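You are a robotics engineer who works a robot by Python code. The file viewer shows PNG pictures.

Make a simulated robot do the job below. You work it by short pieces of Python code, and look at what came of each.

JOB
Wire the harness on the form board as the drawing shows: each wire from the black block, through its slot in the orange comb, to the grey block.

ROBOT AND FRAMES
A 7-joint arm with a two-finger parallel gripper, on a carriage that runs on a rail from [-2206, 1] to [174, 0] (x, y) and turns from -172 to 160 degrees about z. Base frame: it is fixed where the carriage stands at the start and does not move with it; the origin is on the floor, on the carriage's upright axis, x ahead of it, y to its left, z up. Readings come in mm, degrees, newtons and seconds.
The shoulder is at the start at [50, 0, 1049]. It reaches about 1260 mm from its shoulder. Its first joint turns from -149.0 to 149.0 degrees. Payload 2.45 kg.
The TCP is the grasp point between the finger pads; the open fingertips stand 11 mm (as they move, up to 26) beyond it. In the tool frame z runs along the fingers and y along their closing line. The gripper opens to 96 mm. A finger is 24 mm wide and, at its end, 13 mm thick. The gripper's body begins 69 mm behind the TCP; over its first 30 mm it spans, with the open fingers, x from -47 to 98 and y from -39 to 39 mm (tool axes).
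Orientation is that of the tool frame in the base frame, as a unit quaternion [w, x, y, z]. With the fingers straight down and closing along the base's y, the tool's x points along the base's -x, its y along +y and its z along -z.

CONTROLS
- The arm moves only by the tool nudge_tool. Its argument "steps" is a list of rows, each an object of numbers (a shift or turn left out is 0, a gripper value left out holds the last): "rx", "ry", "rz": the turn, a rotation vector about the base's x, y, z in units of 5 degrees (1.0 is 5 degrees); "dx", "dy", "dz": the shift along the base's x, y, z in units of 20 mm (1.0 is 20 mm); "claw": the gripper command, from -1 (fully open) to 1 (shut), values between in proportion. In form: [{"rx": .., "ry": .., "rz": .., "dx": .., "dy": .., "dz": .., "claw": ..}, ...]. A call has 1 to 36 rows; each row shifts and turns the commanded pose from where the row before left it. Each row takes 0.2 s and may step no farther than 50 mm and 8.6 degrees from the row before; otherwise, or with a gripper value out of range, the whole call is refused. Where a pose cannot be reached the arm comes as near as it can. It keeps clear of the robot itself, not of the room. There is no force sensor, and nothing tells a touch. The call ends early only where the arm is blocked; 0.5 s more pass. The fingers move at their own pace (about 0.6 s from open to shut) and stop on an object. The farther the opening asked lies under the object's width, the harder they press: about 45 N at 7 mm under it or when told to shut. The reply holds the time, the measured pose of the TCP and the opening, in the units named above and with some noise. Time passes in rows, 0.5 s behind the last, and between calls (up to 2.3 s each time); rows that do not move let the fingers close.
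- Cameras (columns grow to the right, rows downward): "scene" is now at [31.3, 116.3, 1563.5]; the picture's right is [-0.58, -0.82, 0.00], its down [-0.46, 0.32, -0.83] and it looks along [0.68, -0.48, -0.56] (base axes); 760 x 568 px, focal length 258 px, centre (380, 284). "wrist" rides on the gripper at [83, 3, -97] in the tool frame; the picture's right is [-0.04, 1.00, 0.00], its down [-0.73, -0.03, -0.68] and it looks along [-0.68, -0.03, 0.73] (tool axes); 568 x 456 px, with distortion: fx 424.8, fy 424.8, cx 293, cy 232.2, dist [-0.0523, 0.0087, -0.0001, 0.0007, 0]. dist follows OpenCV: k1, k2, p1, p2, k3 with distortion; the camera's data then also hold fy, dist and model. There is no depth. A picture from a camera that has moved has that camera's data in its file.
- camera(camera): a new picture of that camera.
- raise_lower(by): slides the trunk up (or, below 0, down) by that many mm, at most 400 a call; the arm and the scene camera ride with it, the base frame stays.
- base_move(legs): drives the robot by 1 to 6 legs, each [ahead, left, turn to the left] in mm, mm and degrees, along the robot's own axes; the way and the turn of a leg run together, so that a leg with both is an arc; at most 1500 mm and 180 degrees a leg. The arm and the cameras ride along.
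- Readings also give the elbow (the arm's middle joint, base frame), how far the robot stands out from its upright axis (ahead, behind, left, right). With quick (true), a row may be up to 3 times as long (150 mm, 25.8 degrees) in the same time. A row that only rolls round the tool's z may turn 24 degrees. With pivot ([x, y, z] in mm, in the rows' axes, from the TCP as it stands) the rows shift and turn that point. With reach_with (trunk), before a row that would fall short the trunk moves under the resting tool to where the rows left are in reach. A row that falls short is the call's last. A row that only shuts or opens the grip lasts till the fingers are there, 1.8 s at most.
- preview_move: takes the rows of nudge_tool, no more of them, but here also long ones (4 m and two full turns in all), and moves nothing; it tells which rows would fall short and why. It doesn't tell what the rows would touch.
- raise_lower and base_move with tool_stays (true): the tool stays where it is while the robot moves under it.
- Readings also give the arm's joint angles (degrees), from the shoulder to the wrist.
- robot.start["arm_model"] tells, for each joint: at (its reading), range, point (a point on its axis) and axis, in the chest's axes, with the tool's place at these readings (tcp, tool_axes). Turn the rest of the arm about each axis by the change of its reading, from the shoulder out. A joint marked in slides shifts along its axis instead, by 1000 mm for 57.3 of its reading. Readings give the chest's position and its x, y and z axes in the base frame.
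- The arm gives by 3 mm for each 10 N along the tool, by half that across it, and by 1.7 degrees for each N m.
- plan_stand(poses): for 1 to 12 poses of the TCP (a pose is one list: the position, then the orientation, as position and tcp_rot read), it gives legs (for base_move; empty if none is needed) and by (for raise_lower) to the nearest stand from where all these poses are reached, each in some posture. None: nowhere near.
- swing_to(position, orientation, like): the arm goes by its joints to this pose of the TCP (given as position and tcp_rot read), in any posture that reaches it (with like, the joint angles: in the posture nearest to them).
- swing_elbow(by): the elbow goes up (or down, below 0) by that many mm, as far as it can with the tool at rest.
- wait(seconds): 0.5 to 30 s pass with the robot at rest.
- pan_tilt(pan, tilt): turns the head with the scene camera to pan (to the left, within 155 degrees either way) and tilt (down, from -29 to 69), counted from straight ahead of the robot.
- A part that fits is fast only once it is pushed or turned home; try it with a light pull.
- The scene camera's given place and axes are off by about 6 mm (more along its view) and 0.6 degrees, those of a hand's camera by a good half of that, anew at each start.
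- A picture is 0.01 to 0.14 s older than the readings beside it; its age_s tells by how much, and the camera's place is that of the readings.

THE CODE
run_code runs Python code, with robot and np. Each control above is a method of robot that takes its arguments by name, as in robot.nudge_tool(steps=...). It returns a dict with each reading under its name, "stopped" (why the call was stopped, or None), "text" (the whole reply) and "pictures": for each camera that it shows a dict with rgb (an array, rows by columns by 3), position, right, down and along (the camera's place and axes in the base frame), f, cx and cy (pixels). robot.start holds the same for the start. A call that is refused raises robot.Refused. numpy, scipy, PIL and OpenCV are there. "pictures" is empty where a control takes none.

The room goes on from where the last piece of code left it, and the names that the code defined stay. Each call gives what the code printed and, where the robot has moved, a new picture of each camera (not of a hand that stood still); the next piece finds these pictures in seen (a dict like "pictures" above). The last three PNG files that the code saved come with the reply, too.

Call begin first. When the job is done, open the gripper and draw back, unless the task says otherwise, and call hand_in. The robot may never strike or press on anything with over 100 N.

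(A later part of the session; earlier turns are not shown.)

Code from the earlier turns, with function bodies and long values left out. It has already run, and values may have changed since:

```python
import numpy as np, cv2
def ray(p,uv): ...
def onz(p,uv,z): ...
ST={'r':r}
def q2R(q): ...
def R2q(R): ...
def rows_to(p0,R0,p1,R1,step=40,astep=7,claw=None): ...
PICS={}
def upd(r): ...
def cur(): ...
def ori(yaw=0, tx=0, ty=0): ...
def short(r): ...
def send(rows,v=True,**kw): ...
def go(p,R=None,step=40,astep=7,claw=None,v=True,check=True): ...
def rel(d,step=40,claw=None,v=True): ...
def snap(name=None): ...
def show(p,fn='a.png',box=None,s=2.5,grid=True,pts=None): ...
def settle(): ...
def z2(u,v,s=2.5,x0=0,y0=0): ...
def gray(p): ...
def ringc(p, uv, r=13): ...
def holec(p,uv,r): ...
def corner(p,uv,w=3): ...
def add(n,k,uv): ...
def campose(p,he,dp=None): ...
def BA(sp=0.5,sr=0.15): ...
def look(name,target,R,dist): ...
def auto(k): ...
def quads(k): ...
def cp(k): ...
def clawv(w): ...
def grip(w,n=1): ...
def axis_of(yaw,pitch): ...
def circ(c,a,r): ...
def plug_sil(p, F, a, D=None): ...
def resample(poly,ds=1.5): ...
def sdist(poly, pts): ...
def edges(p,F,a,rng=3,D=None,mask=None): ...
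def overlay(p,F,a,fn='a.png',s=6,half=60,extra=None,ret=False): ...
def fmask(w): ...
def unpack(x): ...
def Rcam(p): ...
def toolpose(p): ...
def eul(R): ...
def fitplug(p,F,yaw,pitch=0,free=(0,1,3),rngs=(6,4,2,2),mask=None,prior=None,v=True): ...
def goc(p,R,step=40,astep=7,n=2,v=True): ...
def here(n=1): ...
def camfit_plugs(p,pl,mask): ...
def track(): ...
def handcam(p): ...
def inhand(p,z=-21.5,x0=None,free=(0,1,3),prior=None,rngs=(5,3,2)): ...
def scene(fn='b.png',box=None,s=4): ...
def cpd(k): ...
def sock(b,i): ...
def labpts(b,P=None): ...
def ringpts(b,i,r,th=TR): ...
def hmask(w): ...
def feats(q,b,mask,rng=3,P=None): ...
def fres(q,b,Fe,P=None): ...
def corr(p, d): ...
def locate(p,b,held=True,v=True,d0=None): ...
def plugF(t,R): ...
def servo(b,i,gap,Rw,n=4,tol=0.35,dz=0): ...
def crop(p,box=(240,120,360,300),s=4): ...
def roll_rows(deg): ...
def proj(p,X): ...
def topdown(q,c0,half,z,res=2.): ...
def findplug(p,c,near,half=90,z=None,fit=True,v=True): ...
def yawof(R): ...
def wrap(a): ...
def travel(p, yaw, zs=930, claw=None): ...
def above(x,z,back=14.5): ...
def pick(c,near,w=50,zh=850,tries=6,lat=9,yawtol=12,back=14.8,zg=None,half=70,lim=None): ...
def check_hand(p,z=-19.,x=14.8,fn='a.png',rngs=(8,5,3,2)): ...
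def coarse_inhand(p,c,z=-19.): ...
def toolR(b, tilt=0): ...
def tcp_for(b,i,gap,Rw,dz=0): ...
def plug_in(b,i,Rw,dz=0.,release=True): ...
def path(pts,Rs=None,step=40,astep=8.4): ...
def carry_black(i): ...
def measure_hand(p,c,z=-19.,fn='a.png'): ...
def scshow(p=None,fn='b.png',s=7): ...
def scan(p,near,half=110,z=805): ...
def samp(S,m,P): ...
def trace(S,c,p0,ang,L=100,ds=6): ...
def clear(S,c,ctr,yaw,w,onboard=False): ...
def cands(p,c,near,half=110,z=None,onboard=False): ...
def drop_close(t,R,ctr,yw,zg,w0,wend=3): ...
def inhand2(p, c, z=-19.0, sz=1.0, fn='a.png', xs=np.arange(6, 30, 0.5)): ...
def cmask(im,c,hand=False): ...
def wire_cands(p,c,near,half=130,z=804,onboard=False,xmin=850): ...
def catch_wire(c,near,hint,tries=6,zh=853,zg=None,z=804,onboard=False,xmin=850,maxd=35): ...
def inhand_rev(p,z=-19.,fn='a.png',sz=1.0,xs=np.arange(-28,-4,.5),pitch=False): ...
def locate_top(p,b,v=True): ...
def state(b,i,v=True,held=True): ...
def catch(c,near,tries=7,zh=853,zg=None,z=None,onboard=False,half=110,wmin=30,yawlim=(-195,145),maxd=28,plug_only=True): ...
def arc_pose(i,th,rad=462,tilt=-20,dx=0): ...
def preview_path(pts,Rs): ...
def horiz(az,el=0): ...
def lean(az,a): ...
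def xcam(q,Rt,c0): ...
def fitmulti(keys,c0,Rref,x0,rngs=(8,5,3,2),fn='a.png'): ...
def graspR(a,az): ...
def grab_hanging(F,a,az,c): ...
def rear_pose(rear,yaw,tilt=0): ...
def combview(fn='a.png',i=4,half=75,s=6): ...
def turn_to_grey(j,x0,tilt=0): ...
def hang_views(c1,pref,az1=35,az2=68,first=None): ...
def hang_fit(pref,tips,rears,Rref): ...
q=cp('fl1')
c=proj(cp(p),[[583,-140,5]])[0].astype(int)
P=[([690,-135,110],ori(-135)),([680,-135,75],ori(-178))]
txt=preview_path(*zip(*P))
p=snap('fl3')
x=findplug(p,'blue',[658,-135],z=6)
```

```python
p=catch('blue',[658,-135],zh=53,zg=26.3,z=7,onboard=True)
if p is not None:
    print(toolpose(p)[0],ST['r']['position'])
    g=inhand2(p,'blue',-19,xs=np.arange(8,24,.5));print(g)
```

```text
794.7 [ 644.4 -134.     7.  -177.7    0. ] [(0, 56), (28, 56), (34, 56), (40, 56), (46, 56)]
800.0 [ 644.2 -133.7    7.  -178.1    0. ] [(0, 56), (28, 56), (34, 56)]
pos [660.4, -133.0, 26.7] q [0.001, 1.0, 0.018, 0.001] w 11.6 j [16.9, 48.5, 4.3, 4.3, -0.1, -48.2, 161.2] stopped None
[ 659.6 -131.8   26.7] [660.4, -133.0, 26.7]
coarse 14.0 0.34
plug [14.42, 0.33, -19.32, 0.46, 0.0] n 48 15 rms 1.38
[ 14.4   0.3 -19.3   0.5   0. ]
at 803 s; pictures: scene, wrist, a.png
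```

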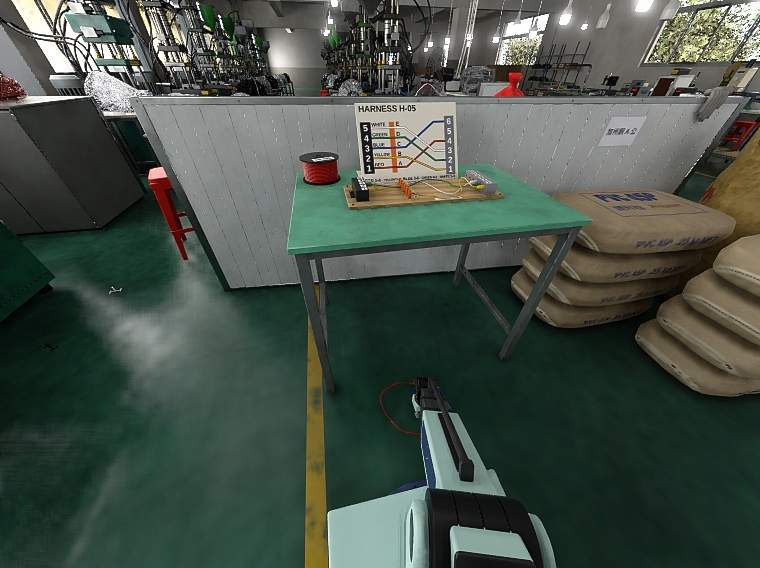

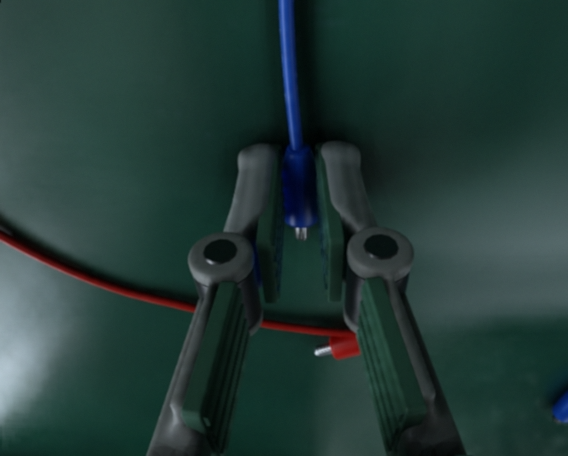

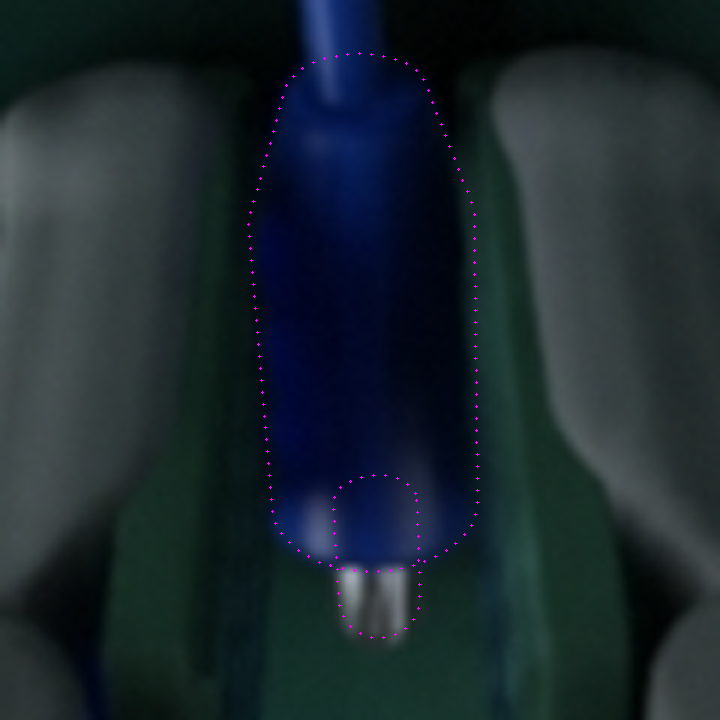

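```python
G=np.array([14.4,0.3,-19.3,0,0])
t,R=cur()
P=[(t+[0,0,25],R),([640,-190,80],R),([640,-230,140],ori(-150)),([670,-230,260],ori(-110)),([690,-220,400],ori(-70))]
txt=preview_path(*zip(*P));print(txt)
if 'every row' in txt: path(*zip(*P),step=16,astep=6)
sp=robot.camera(camera='scene')['pictures']['scene'];show(sp,'a.png',box=(330,290,520,480),s=5)
```

```text
every row is in reach
pos [689.1, -219.1, 399.7] q [0.002, 0.577, 0.817, -0.001] w 11.6 j [25.1, 86.4, 1.6, 1.6, -0.2, -86.2, 45.4] stopped None
at 814 s; pictures: scene, wrist, a.png
```

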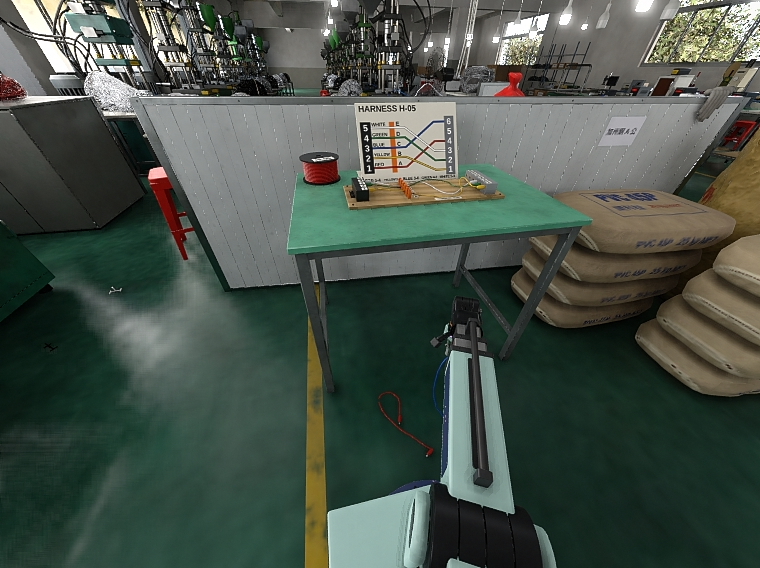

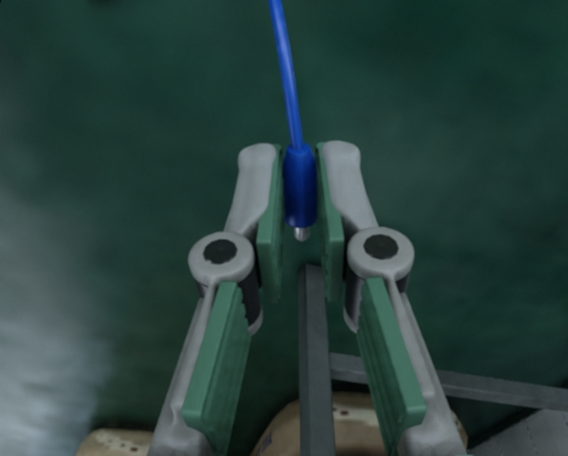

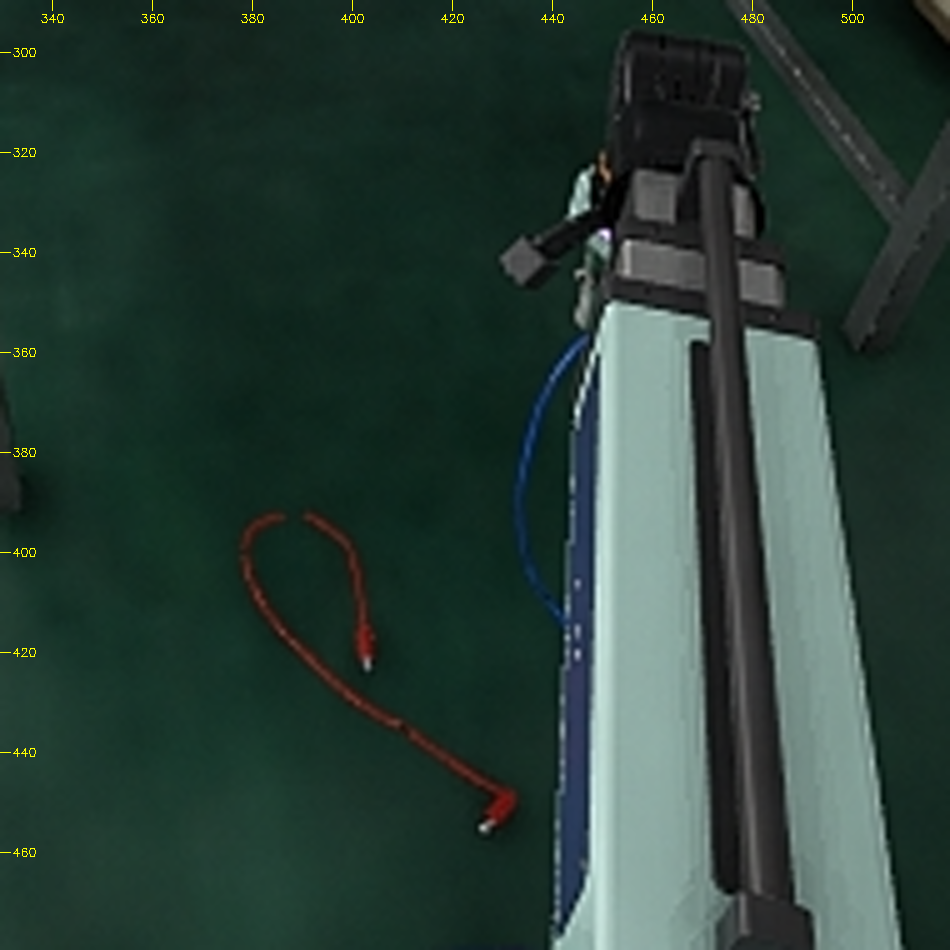

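```python
P=[([690,-220,520],ori(-20))]
print(preview_path(*zip(*P)))
path(*zip(*P),step=16,astep=6)
r=upd(robot.raise_lower(by=400));short(r);print(r['chest position'])
sp=robot.camera(camera='scene')['pictures']['scene'];show(sp,'a.png',box=(330,290,540,500),s=5)
```

```text
every row is in reach
pos [689.0, -220.8, 518.8] q [-0.001, 0.17, 0.985, 0.0] w 11.6 j [25.2, 99.6, 1.9, 1.9, -0.1, -99.7, -5.7] stopped None
pos [690.7, -220.6, 918.7] q [-0.001, 0.17, 0.985, 0.0] w 11.6 j [25.2, 99.9, 1.9, 1.9, -0.1, -100.0, -5.7] stopped None
[171.4, -0.4, 1045.4]
at 826 s; pictures: scene, wrist, a.png
```

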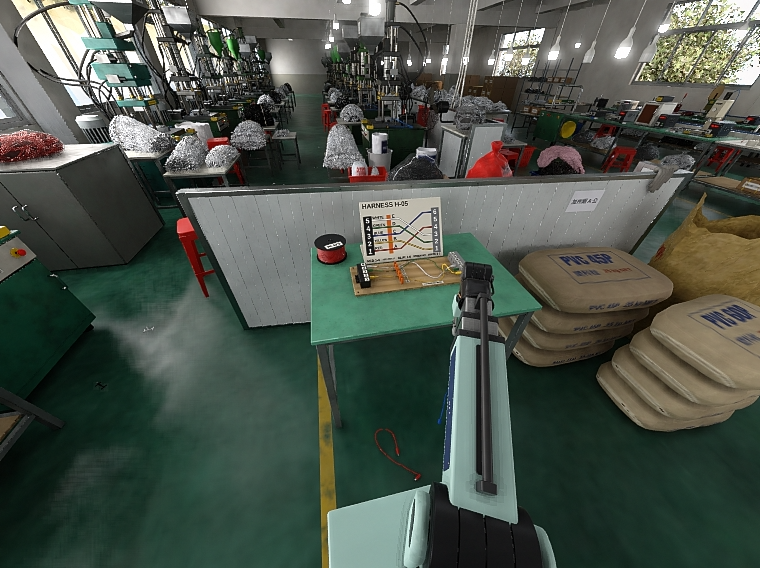

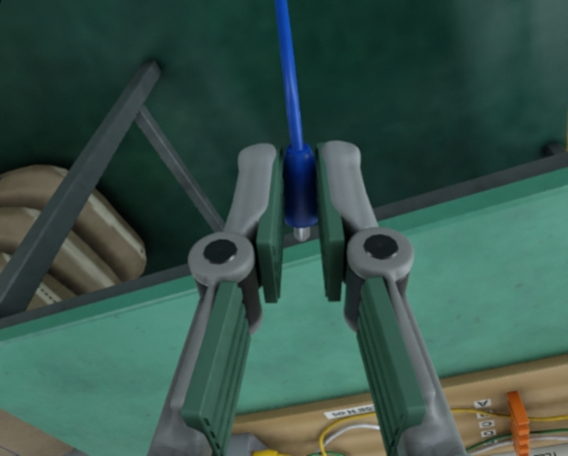

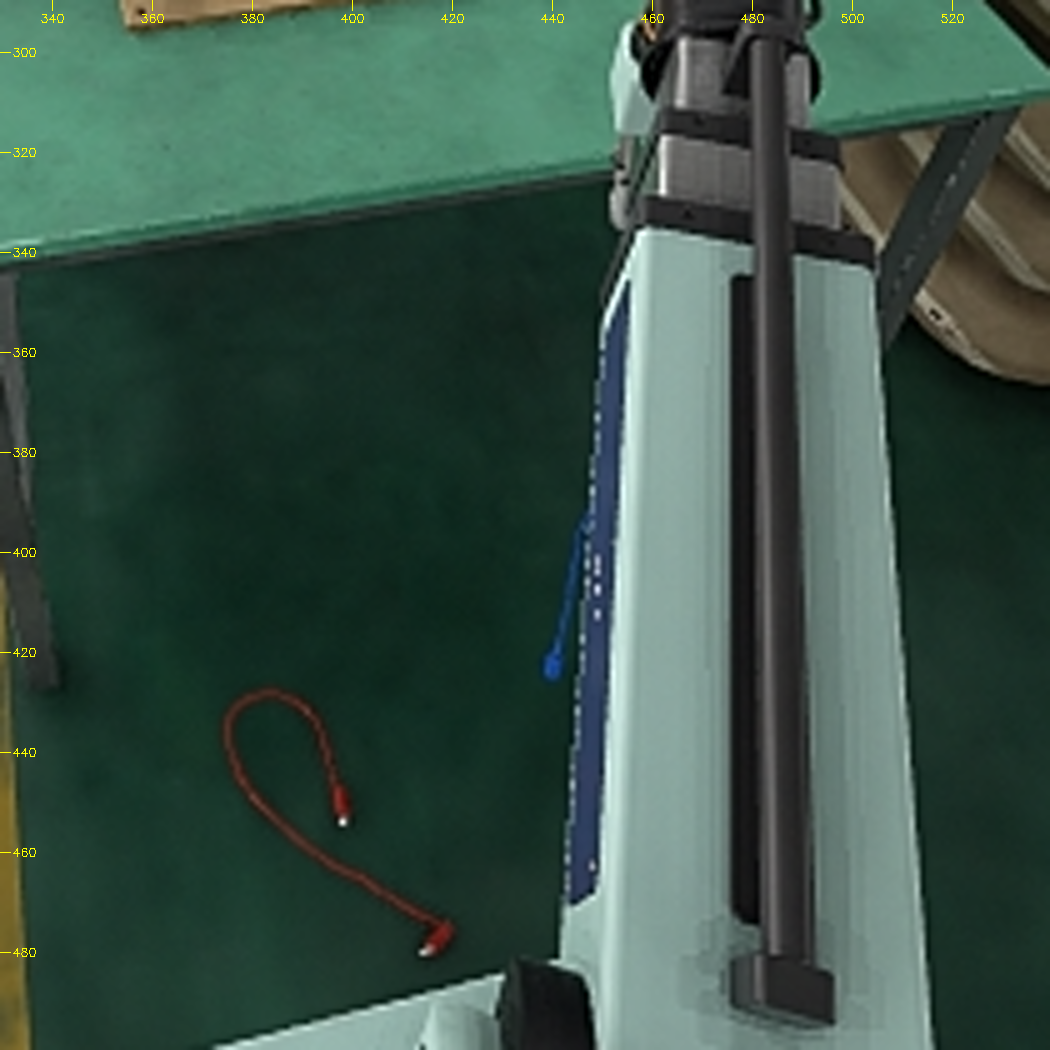

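```python
p=snap('bh');g=inhand2(p,'blue',-19.3,xs=np.arange(8,24,.5),fn=None)
Rw=toolR('K');tg=tcp_for('K',3,24,Rw,2)
P=[([760,-130,930],ori(10)),([950,-80,930],ori(40)),([tg[0]-30,-58,925],Rw),([tg[0],tg[1]-8,890],Rw),(tg,Rw)]
txt=preview_path(*zip(*P));print(txt)
if 'every row' in txt: path(*zip(*P),step=16,astep=6)
p=snap('bk');show(p,'a.png',s=2);scshow(robot.camera(camera='scene')['pictures']['scene'],'c.png')
g=inhand2(p,'blue',-19.3,xs=np.arange(10,20,.5),fn='b.png');state('K',3);
```

```text
coarse 15.0 0.23
plug [13.93, 0.17, -18.22, -0.48, 0.0] n 49 17 rms 1.42
every row is in reach
pos [1138.5, -35.2, 860.8] q [-0.002, -0.706, 0.708, -0.001] w 11.6 j [2.1, 91.9, 13.1, 13.1, -0.2, -92.0, -92.1] stopped None
coarse 15.0 0.64
plug [14.44, 0.31, -19.05, 0.1, 0.0] n 57 10 rms 1.43
F-sock [-1.19, -24.6, 2.61] axis [0.002, 1.0, -0.003] nf 3 6 d [-1.1  0.5 -0.9] w 11.6
at 842 s; pictures: scene, wrist, a.png, c.png, b.png
```

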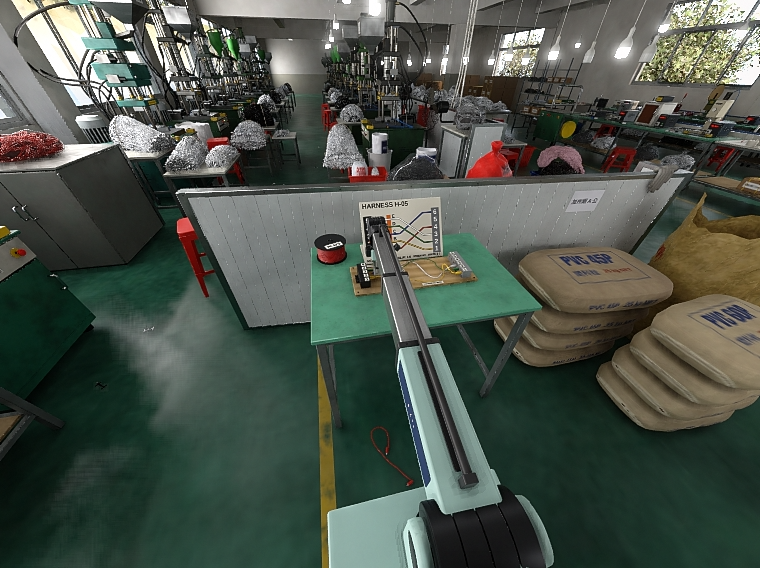

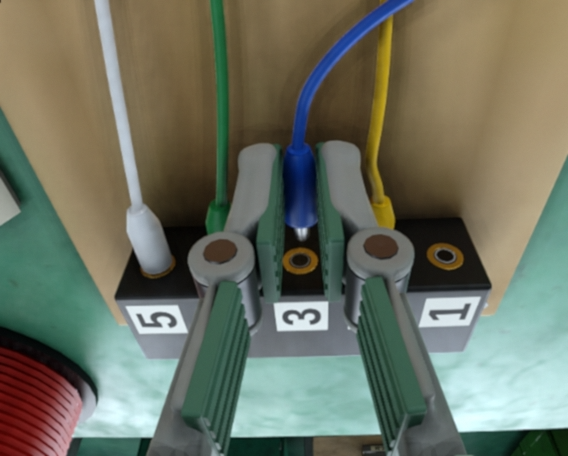

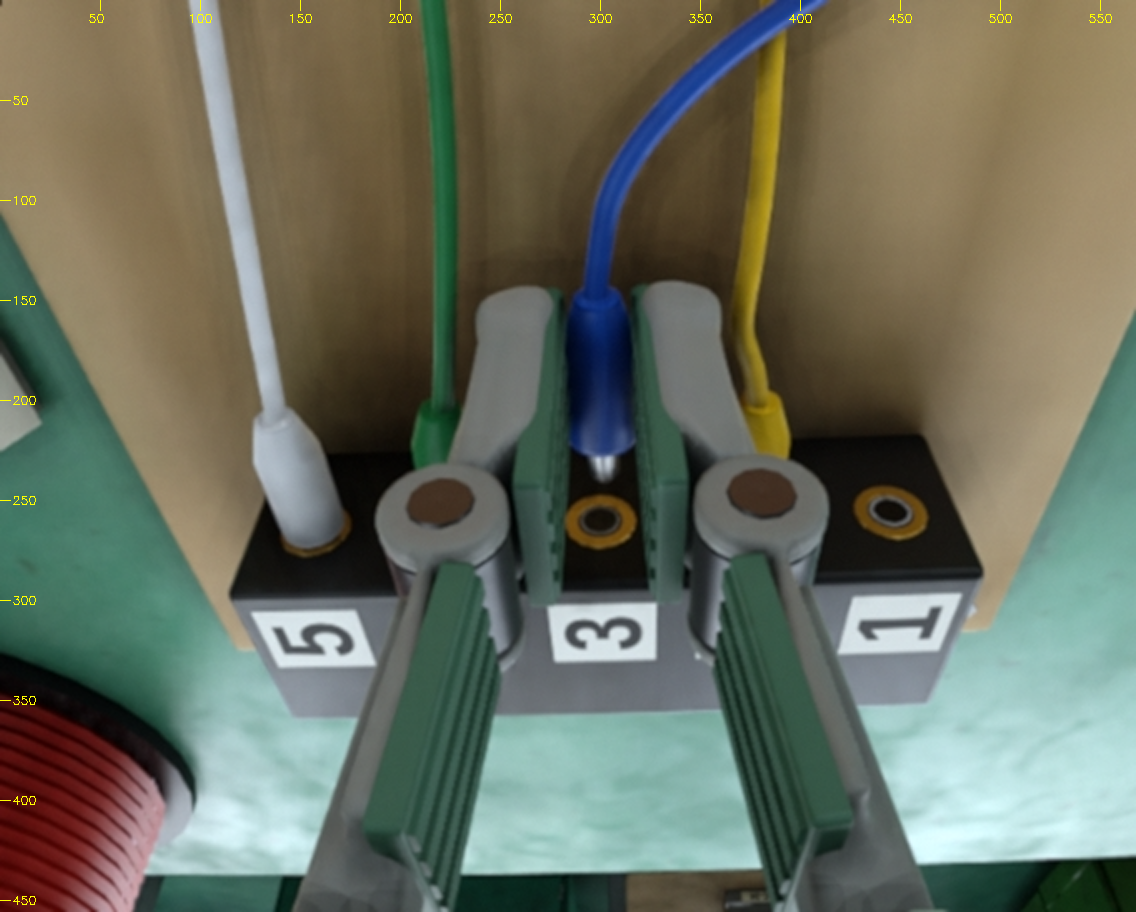

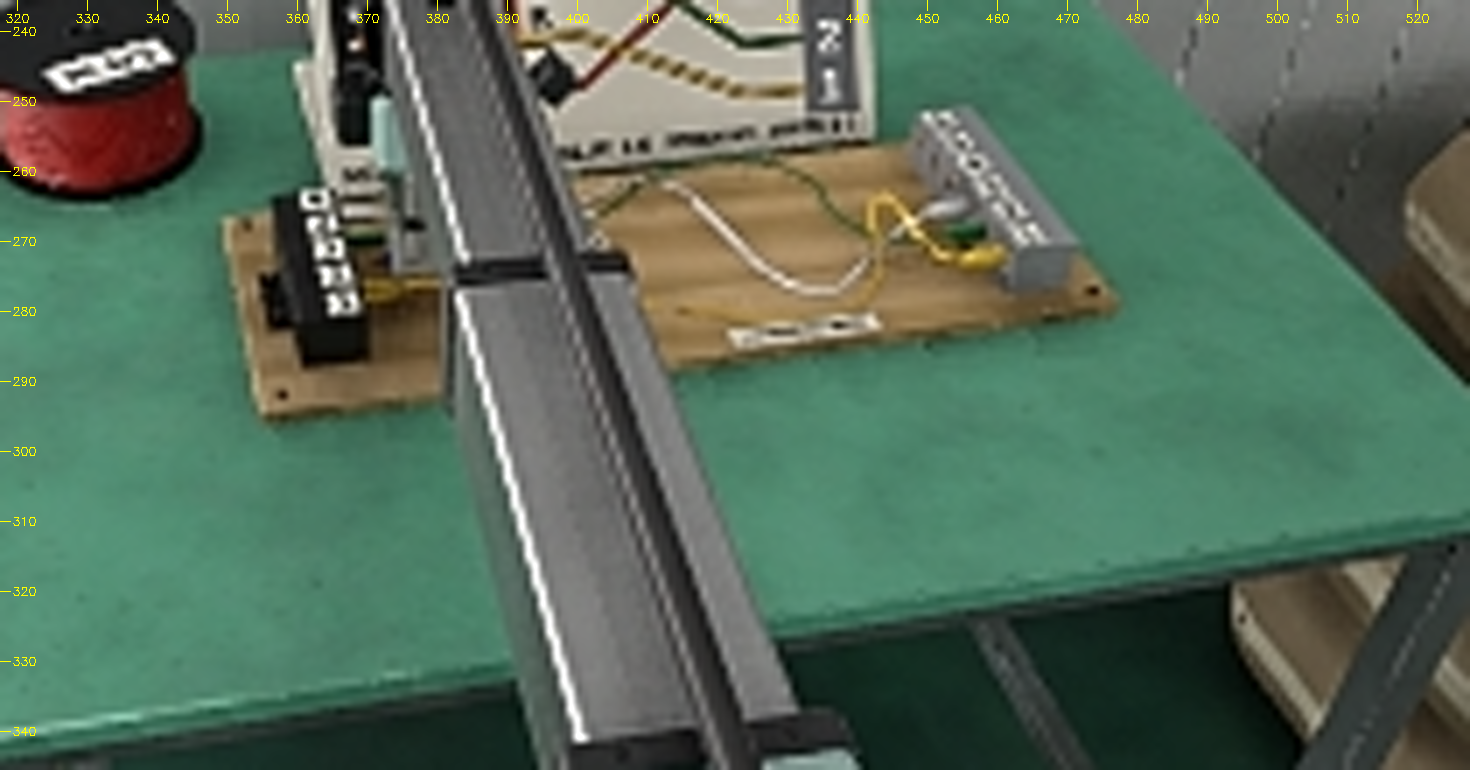

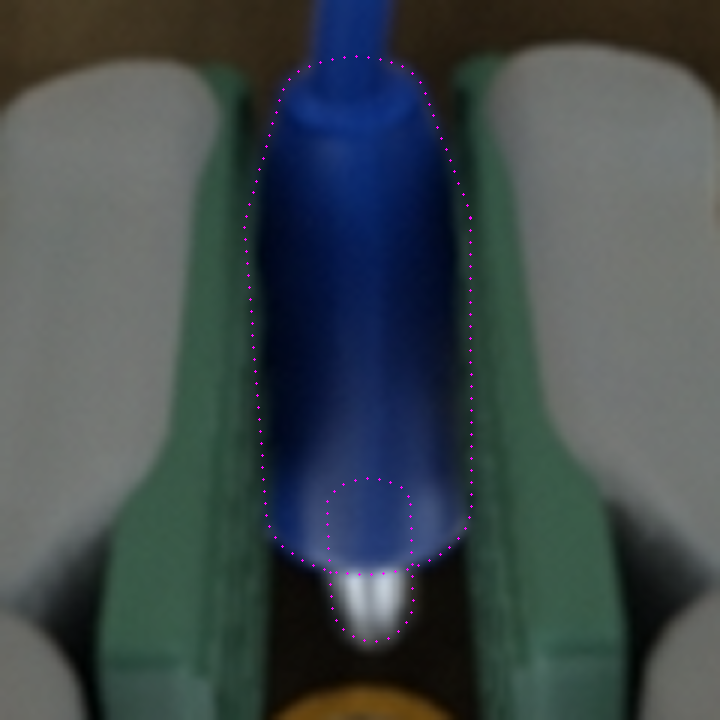

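```python
G=np.array([14.4,0.3,-19.0,0,0]);Rw=toolR('K')
ok=plug_in('K',3,Rw,dz=-.5)
sp=robot.camera(camera='scene')['pictures']['scene'];show(sp,'a.png',box=(330,400,470,520),s=6)
```

```text
F-sock [-1.21, -24.59, 2.91] axis [0.002, 1.0, -0.003] nf 3 6 d [-1.1  0.5 -0.9] w 11.6
F-sock [0.03, -12.42, -0.49] axis [0.002, 1.0, -0.004] nf 3 6 d [-0.2  0.  -1.6] w 11.6
F-sock [-0.07, -6.93, -0.15] axis [0.004, 1.0, -0.007] nf 2 7 d [-0.4  0.3 -0.8] w 11.6
F-sock [-0.08, -0.73, -0.06] axis [0.006, 1.0, -0.011] nf 3 8 d [-0.1  1.7 -1.3] w 11.6
F-sock [-0.05, -0.67, -0.18] axis [0.002, 1.0, -0.001] nf 3 8 d [-0.1 -0.9 -0.8] w 11.6
seated 855.7
at 857 s; pictures: scene, wrist, b.png, a.png
```

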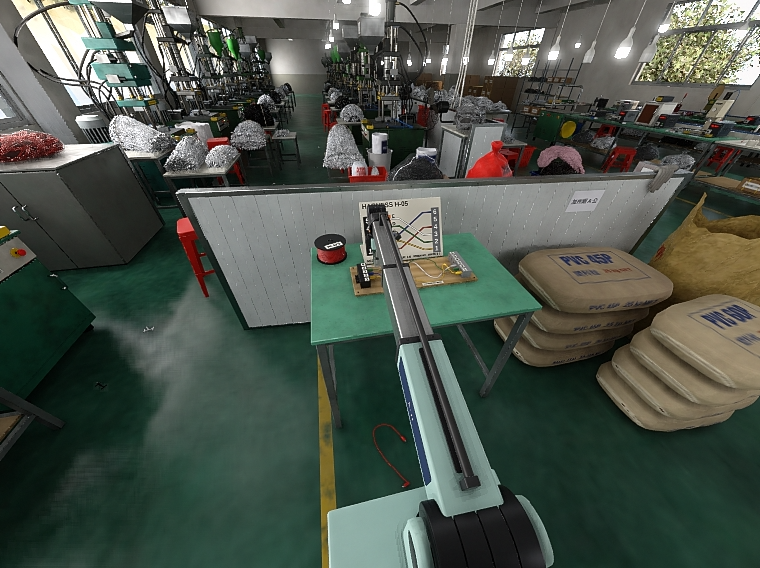

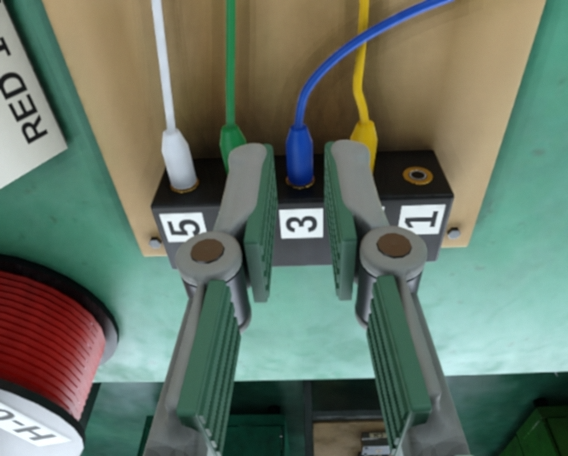

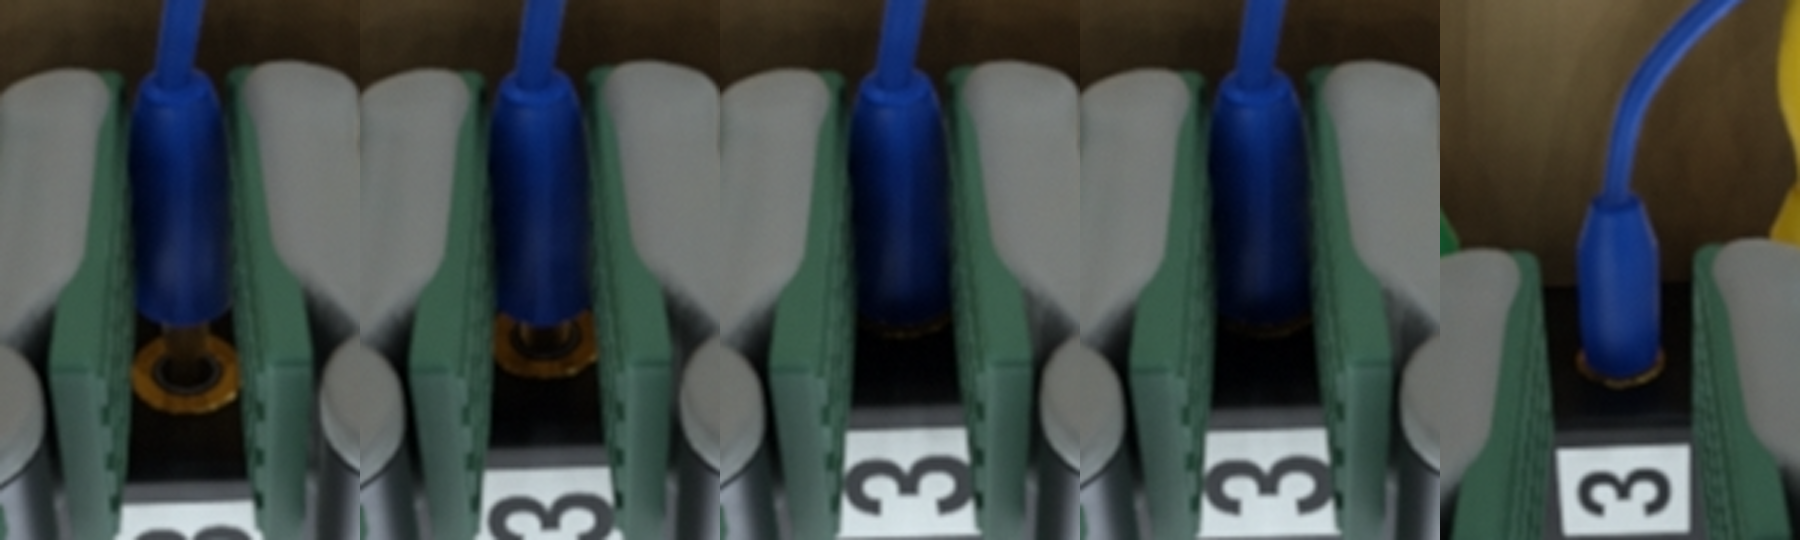

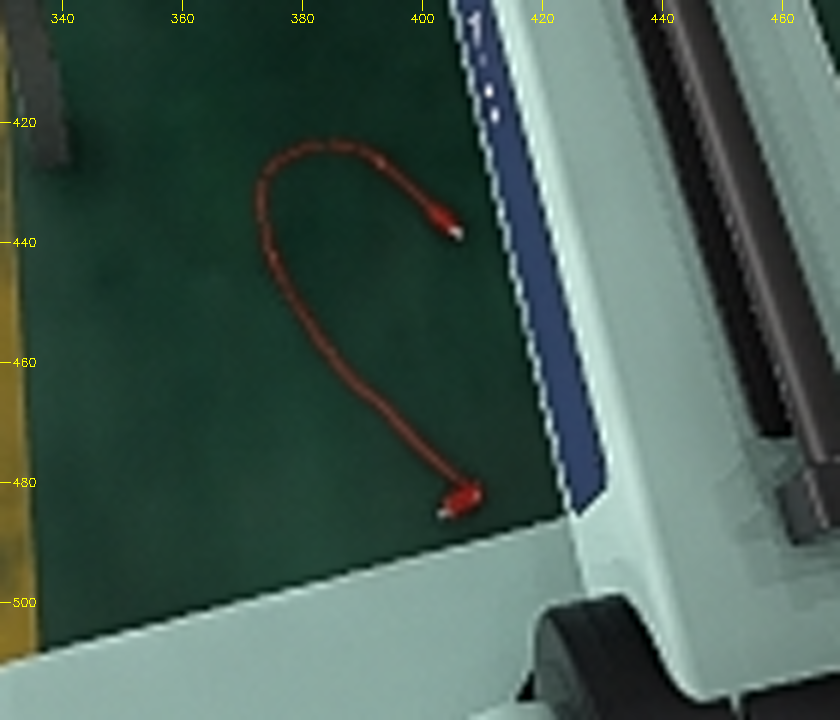

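```python
t,R=cur()
P=[([1100,-100,960],ori(45)),([1000,-330,970],ori(-60)),([830,-330,960],ori(-130))]
txt=preview_path(*zip(*P));print(txt)
if 'every row' in txt: path(*zip(*P),step=40)
sp=robot.camera(camera='scene')['pictures']['scene'];show(sp,'a.png',box=(330,250,480,510),s=5)
```

```text
every row is in reach
pos [830.4, -330.4, 959.5] q [0.0, 0.907, 0.422, -0.001] w 16.1 j [28.5, 100.7, 7.0, 7.0, 0.0, -100.8, 101.6] stopped None
at 868 s; pictures: scene, wrist, a.png
```

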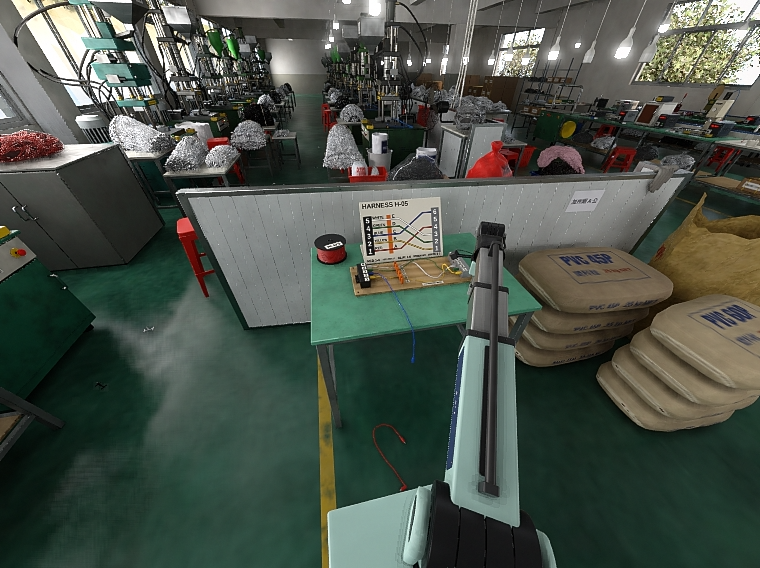

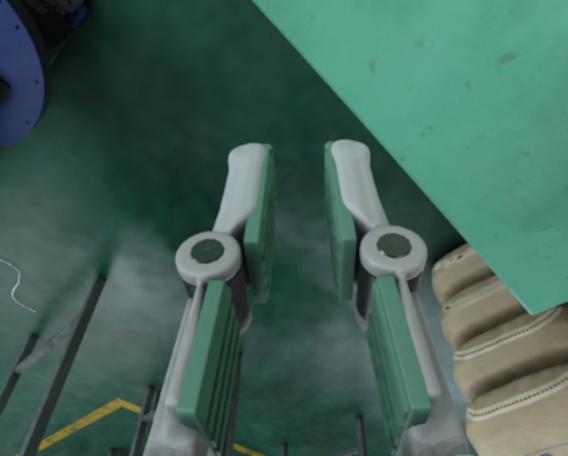

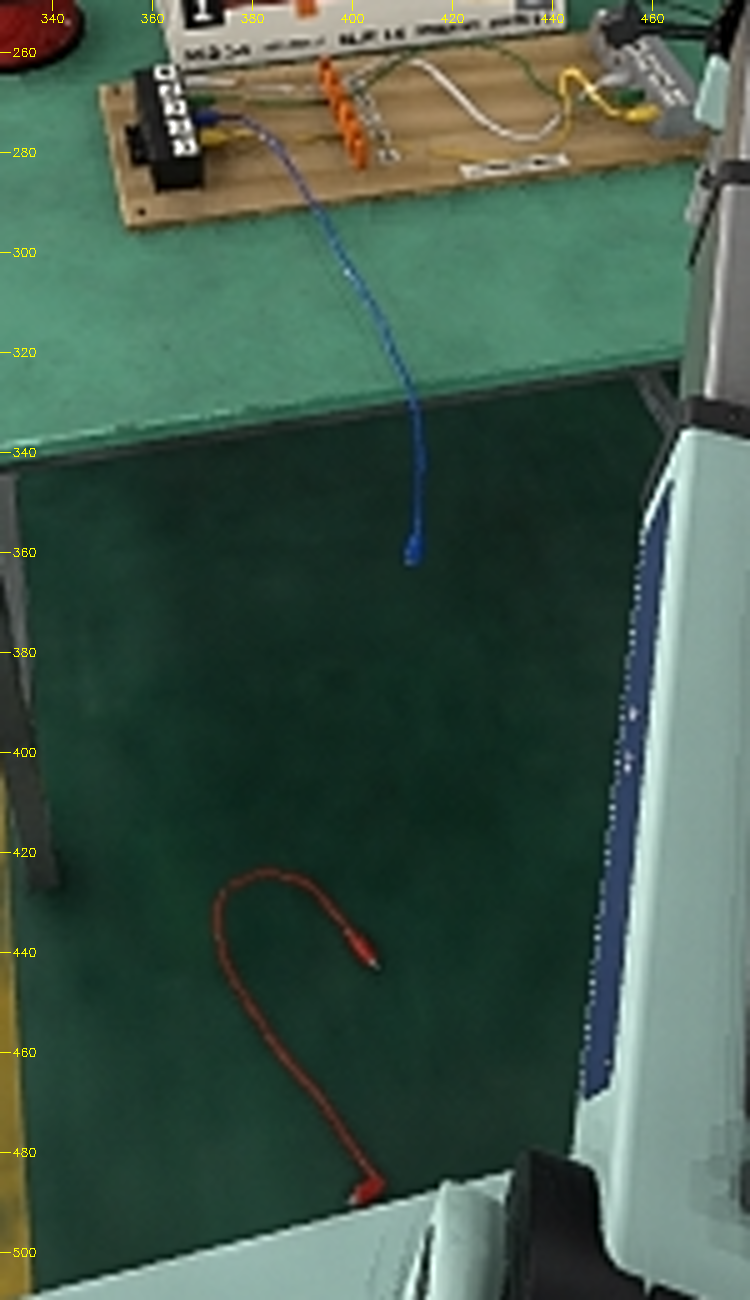

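```python
o,d=ray(sp,(412.3,359))
for x in(760,775,790,805): print(o+d*(x-o[0])/d[0])
print(onz(sp,(412,329),802))
for k in PICS:
    if k[-1] in '012' and k[0]=='h': print(k,PICS[k]['tcp'])
```

```text
[760.  -92.7 680.1]
[775.  -99.4 656.1]
[ 790.  -106.1  632.1]
[ 805.  -112.9  608.2]
[808.6 -96.5 802. ]
hang2 [741.6, -119.5, 961.4]
h1 [754.5, -243.7, 637.9]
h2 [778.1, -270.4, 630.1]
at 868 s; pictures: none, as the robot has not moved
```

```python
first=[([790,-310,950],ori(-140)),([745,-260,850],lean(40,45)),([725,-205,730],lean(40,90))]
Ra=hang_views(np.array([778,-112,665.]),'hb',az1=42,az2=72,first=first)
```

```text
every row is in reach
pos [724.6, -204.5, 730.8] q [-0.241, 0.662, 0.242, 0.667] w 16.1 j [45.6, 56.6, 3.3, 3.3, 92.9, -86.5, 56.3] stopped None
at 883 s; pictures: scene, wrist, b.png
```

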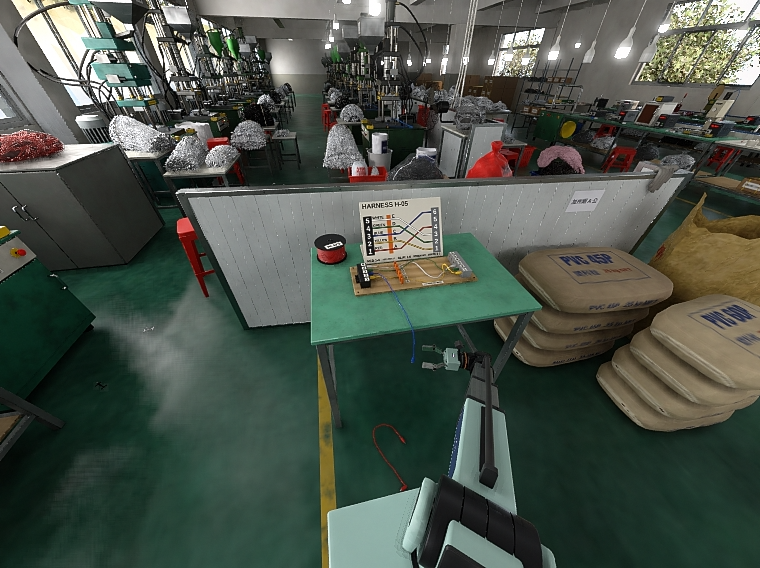

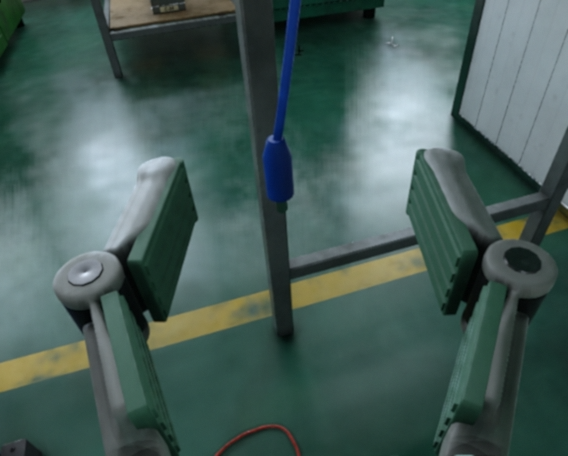

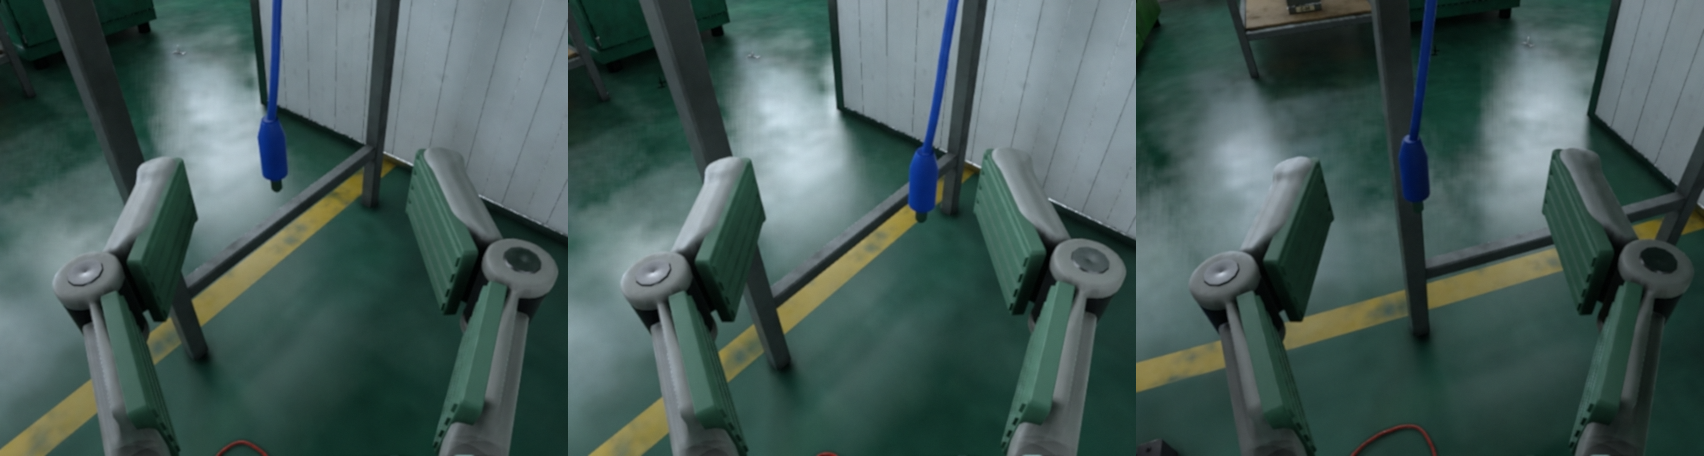

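```python
F,a=hang_fit('hb',[(277,189.5),(353.3,220.5),(282.5,209.5)],[(271.5,119.5),(357,149),(277,138)],Ra)
```

```text
(array([ 777.7, -117.9,  624.4]), [array([-0.8,  2.2]), array([ 1.2, -0. ]), array([ 0.5, -2.2])]) (array([ 777.9, -117.3,  661. ]), [array([-2.2,  1.5]), array([2.1, 1.9]), array([ 1.2, -3.3])])
[8.83, -0.69, -0.25, 0.91, -0.55, 0.23, -0.87, 1.17, 0.08, 0.24, -0.0, -1.65, 0.07, -0.87] rms 0.93
[ 777.5 -116.9  633.8] [0.018, -0.005, -1.0]
at 883 s; pictures: a.png
```

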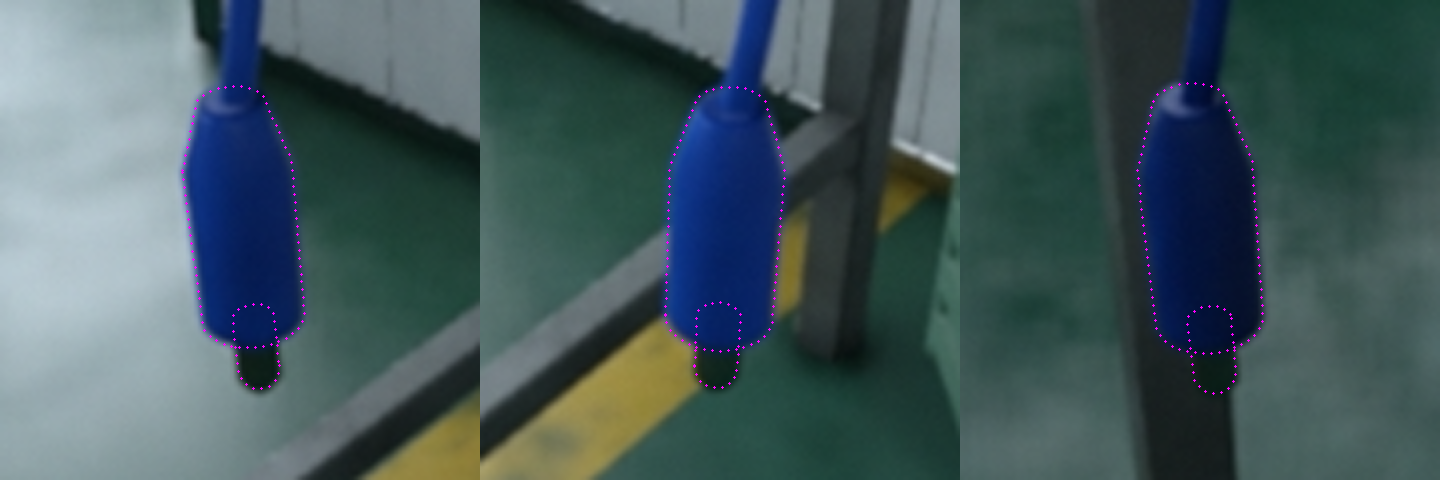

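```python
g=grab_hanging(F,a,48,'blue');print(g)
```

```text
every row is in reach
pos [740.7, -156.0, 651.2] q [-0.286, 0.641, 0.292, 0.65] w 69.5 j [40.3, 51.0, 4.9, 4.9, 91.2, -89.2, 50.3] stopped None
expected [ 16.5  -0.7 -19.8]
plug [16.13, 0.96, -20.06, -0.05, 0.0] n 119 8 rms 0.69
pos [765.2, -131.8, 646.9] q [-0.283, 0.641, 0.29, 0.651] w 11.5 j [36.3, 51.0, 5.0, 5.0, 94.1, -85.7, 50.0] stopped None
coarse 15.0 0.59
plug [15.13, 0.18, -19.65, 0.08, 0.0] n 45 18 rms 1.38
[ 15.1   0.2 -19.6   0.1   0. ]
at 896 s; pictures: scene, wrist, c.png, a.png
```

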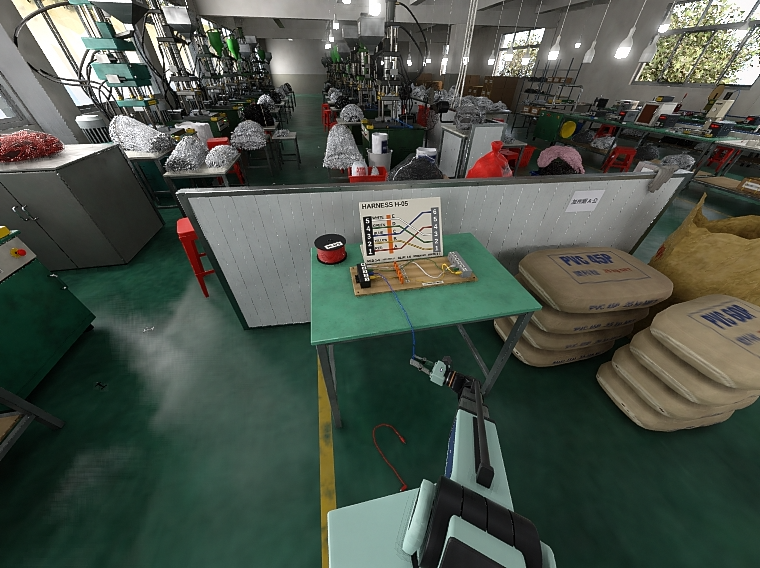

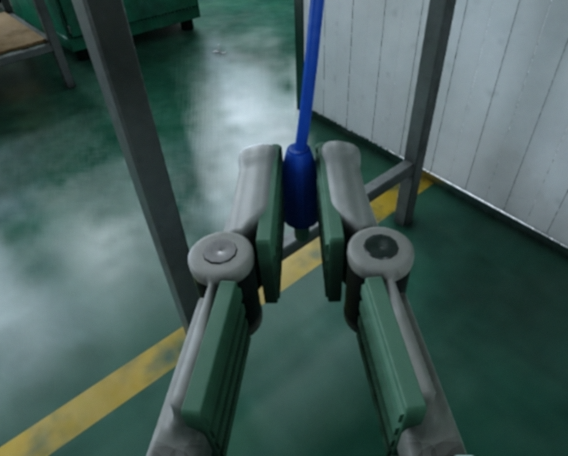

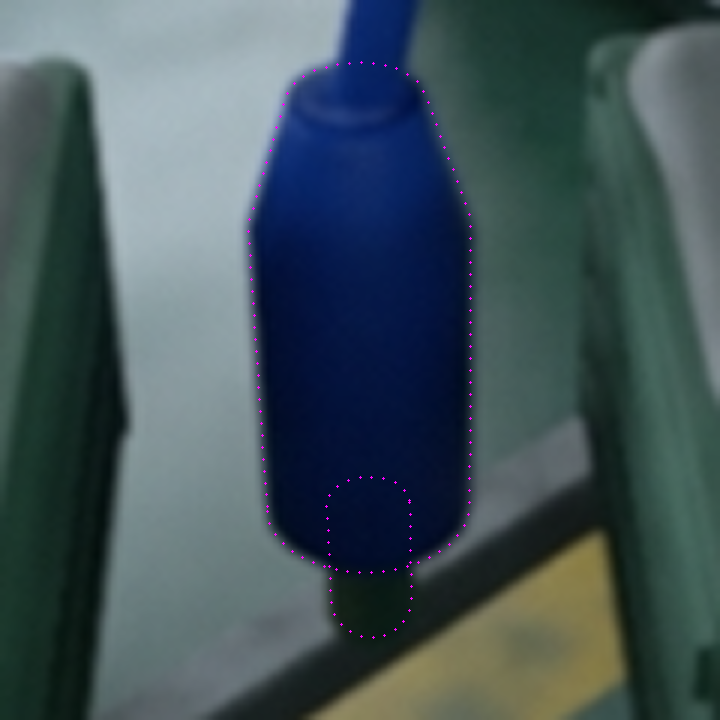

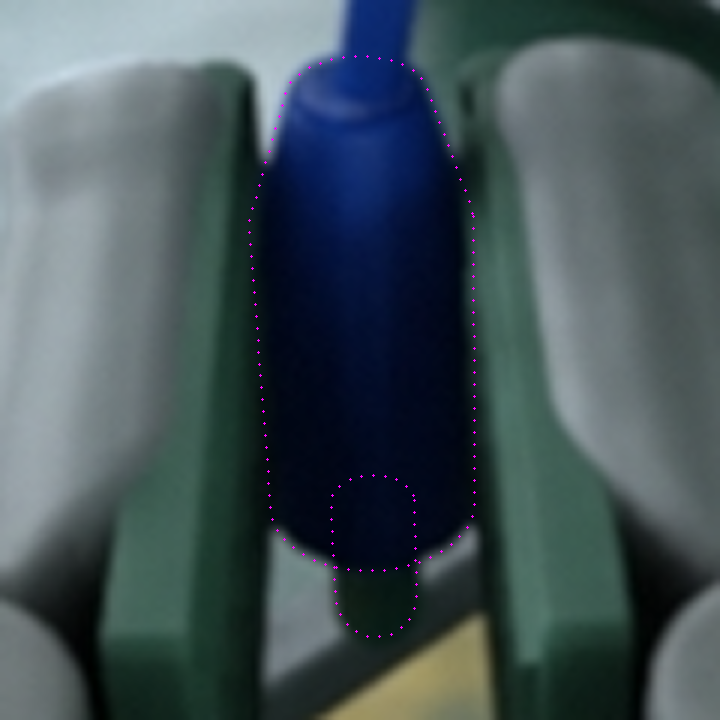

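```python
G=np.array([15.1,0.25,-19.5,0,0]);xs=sock('K',3)[0]
P=[([760,-140,670],lean(48,90)),([760,-195,760],lean(48,80)),([765,-215,850],lean(48,45)),([800,-225,950],ori(-130)),([920,-240,1100],ori(-90,ty=-8)),([1020,-240,1200],ori(-30,ty=-15)),rear_pose([xs,-245,1205],40,-18),rear_pose([xs+20,-250,1205],90,-20)]
txt=preview_path(*zip(*P));print(txt)
if 'every row' in txt:
    path(*zip(*P),step=18,astep=6)
    settle();combview('a.png',3)
```

```text
every row is in reach
pos [1152.8, -238.6, 1222.9] q [0.123, -0.696, 0.696, -0.122] w 12.0 j [15.6, 113.2, 14.5, 14.5, 5.3, -93.8, -104.4] stopped None
at 916 s; pictures: scene, wrist, a.png
```

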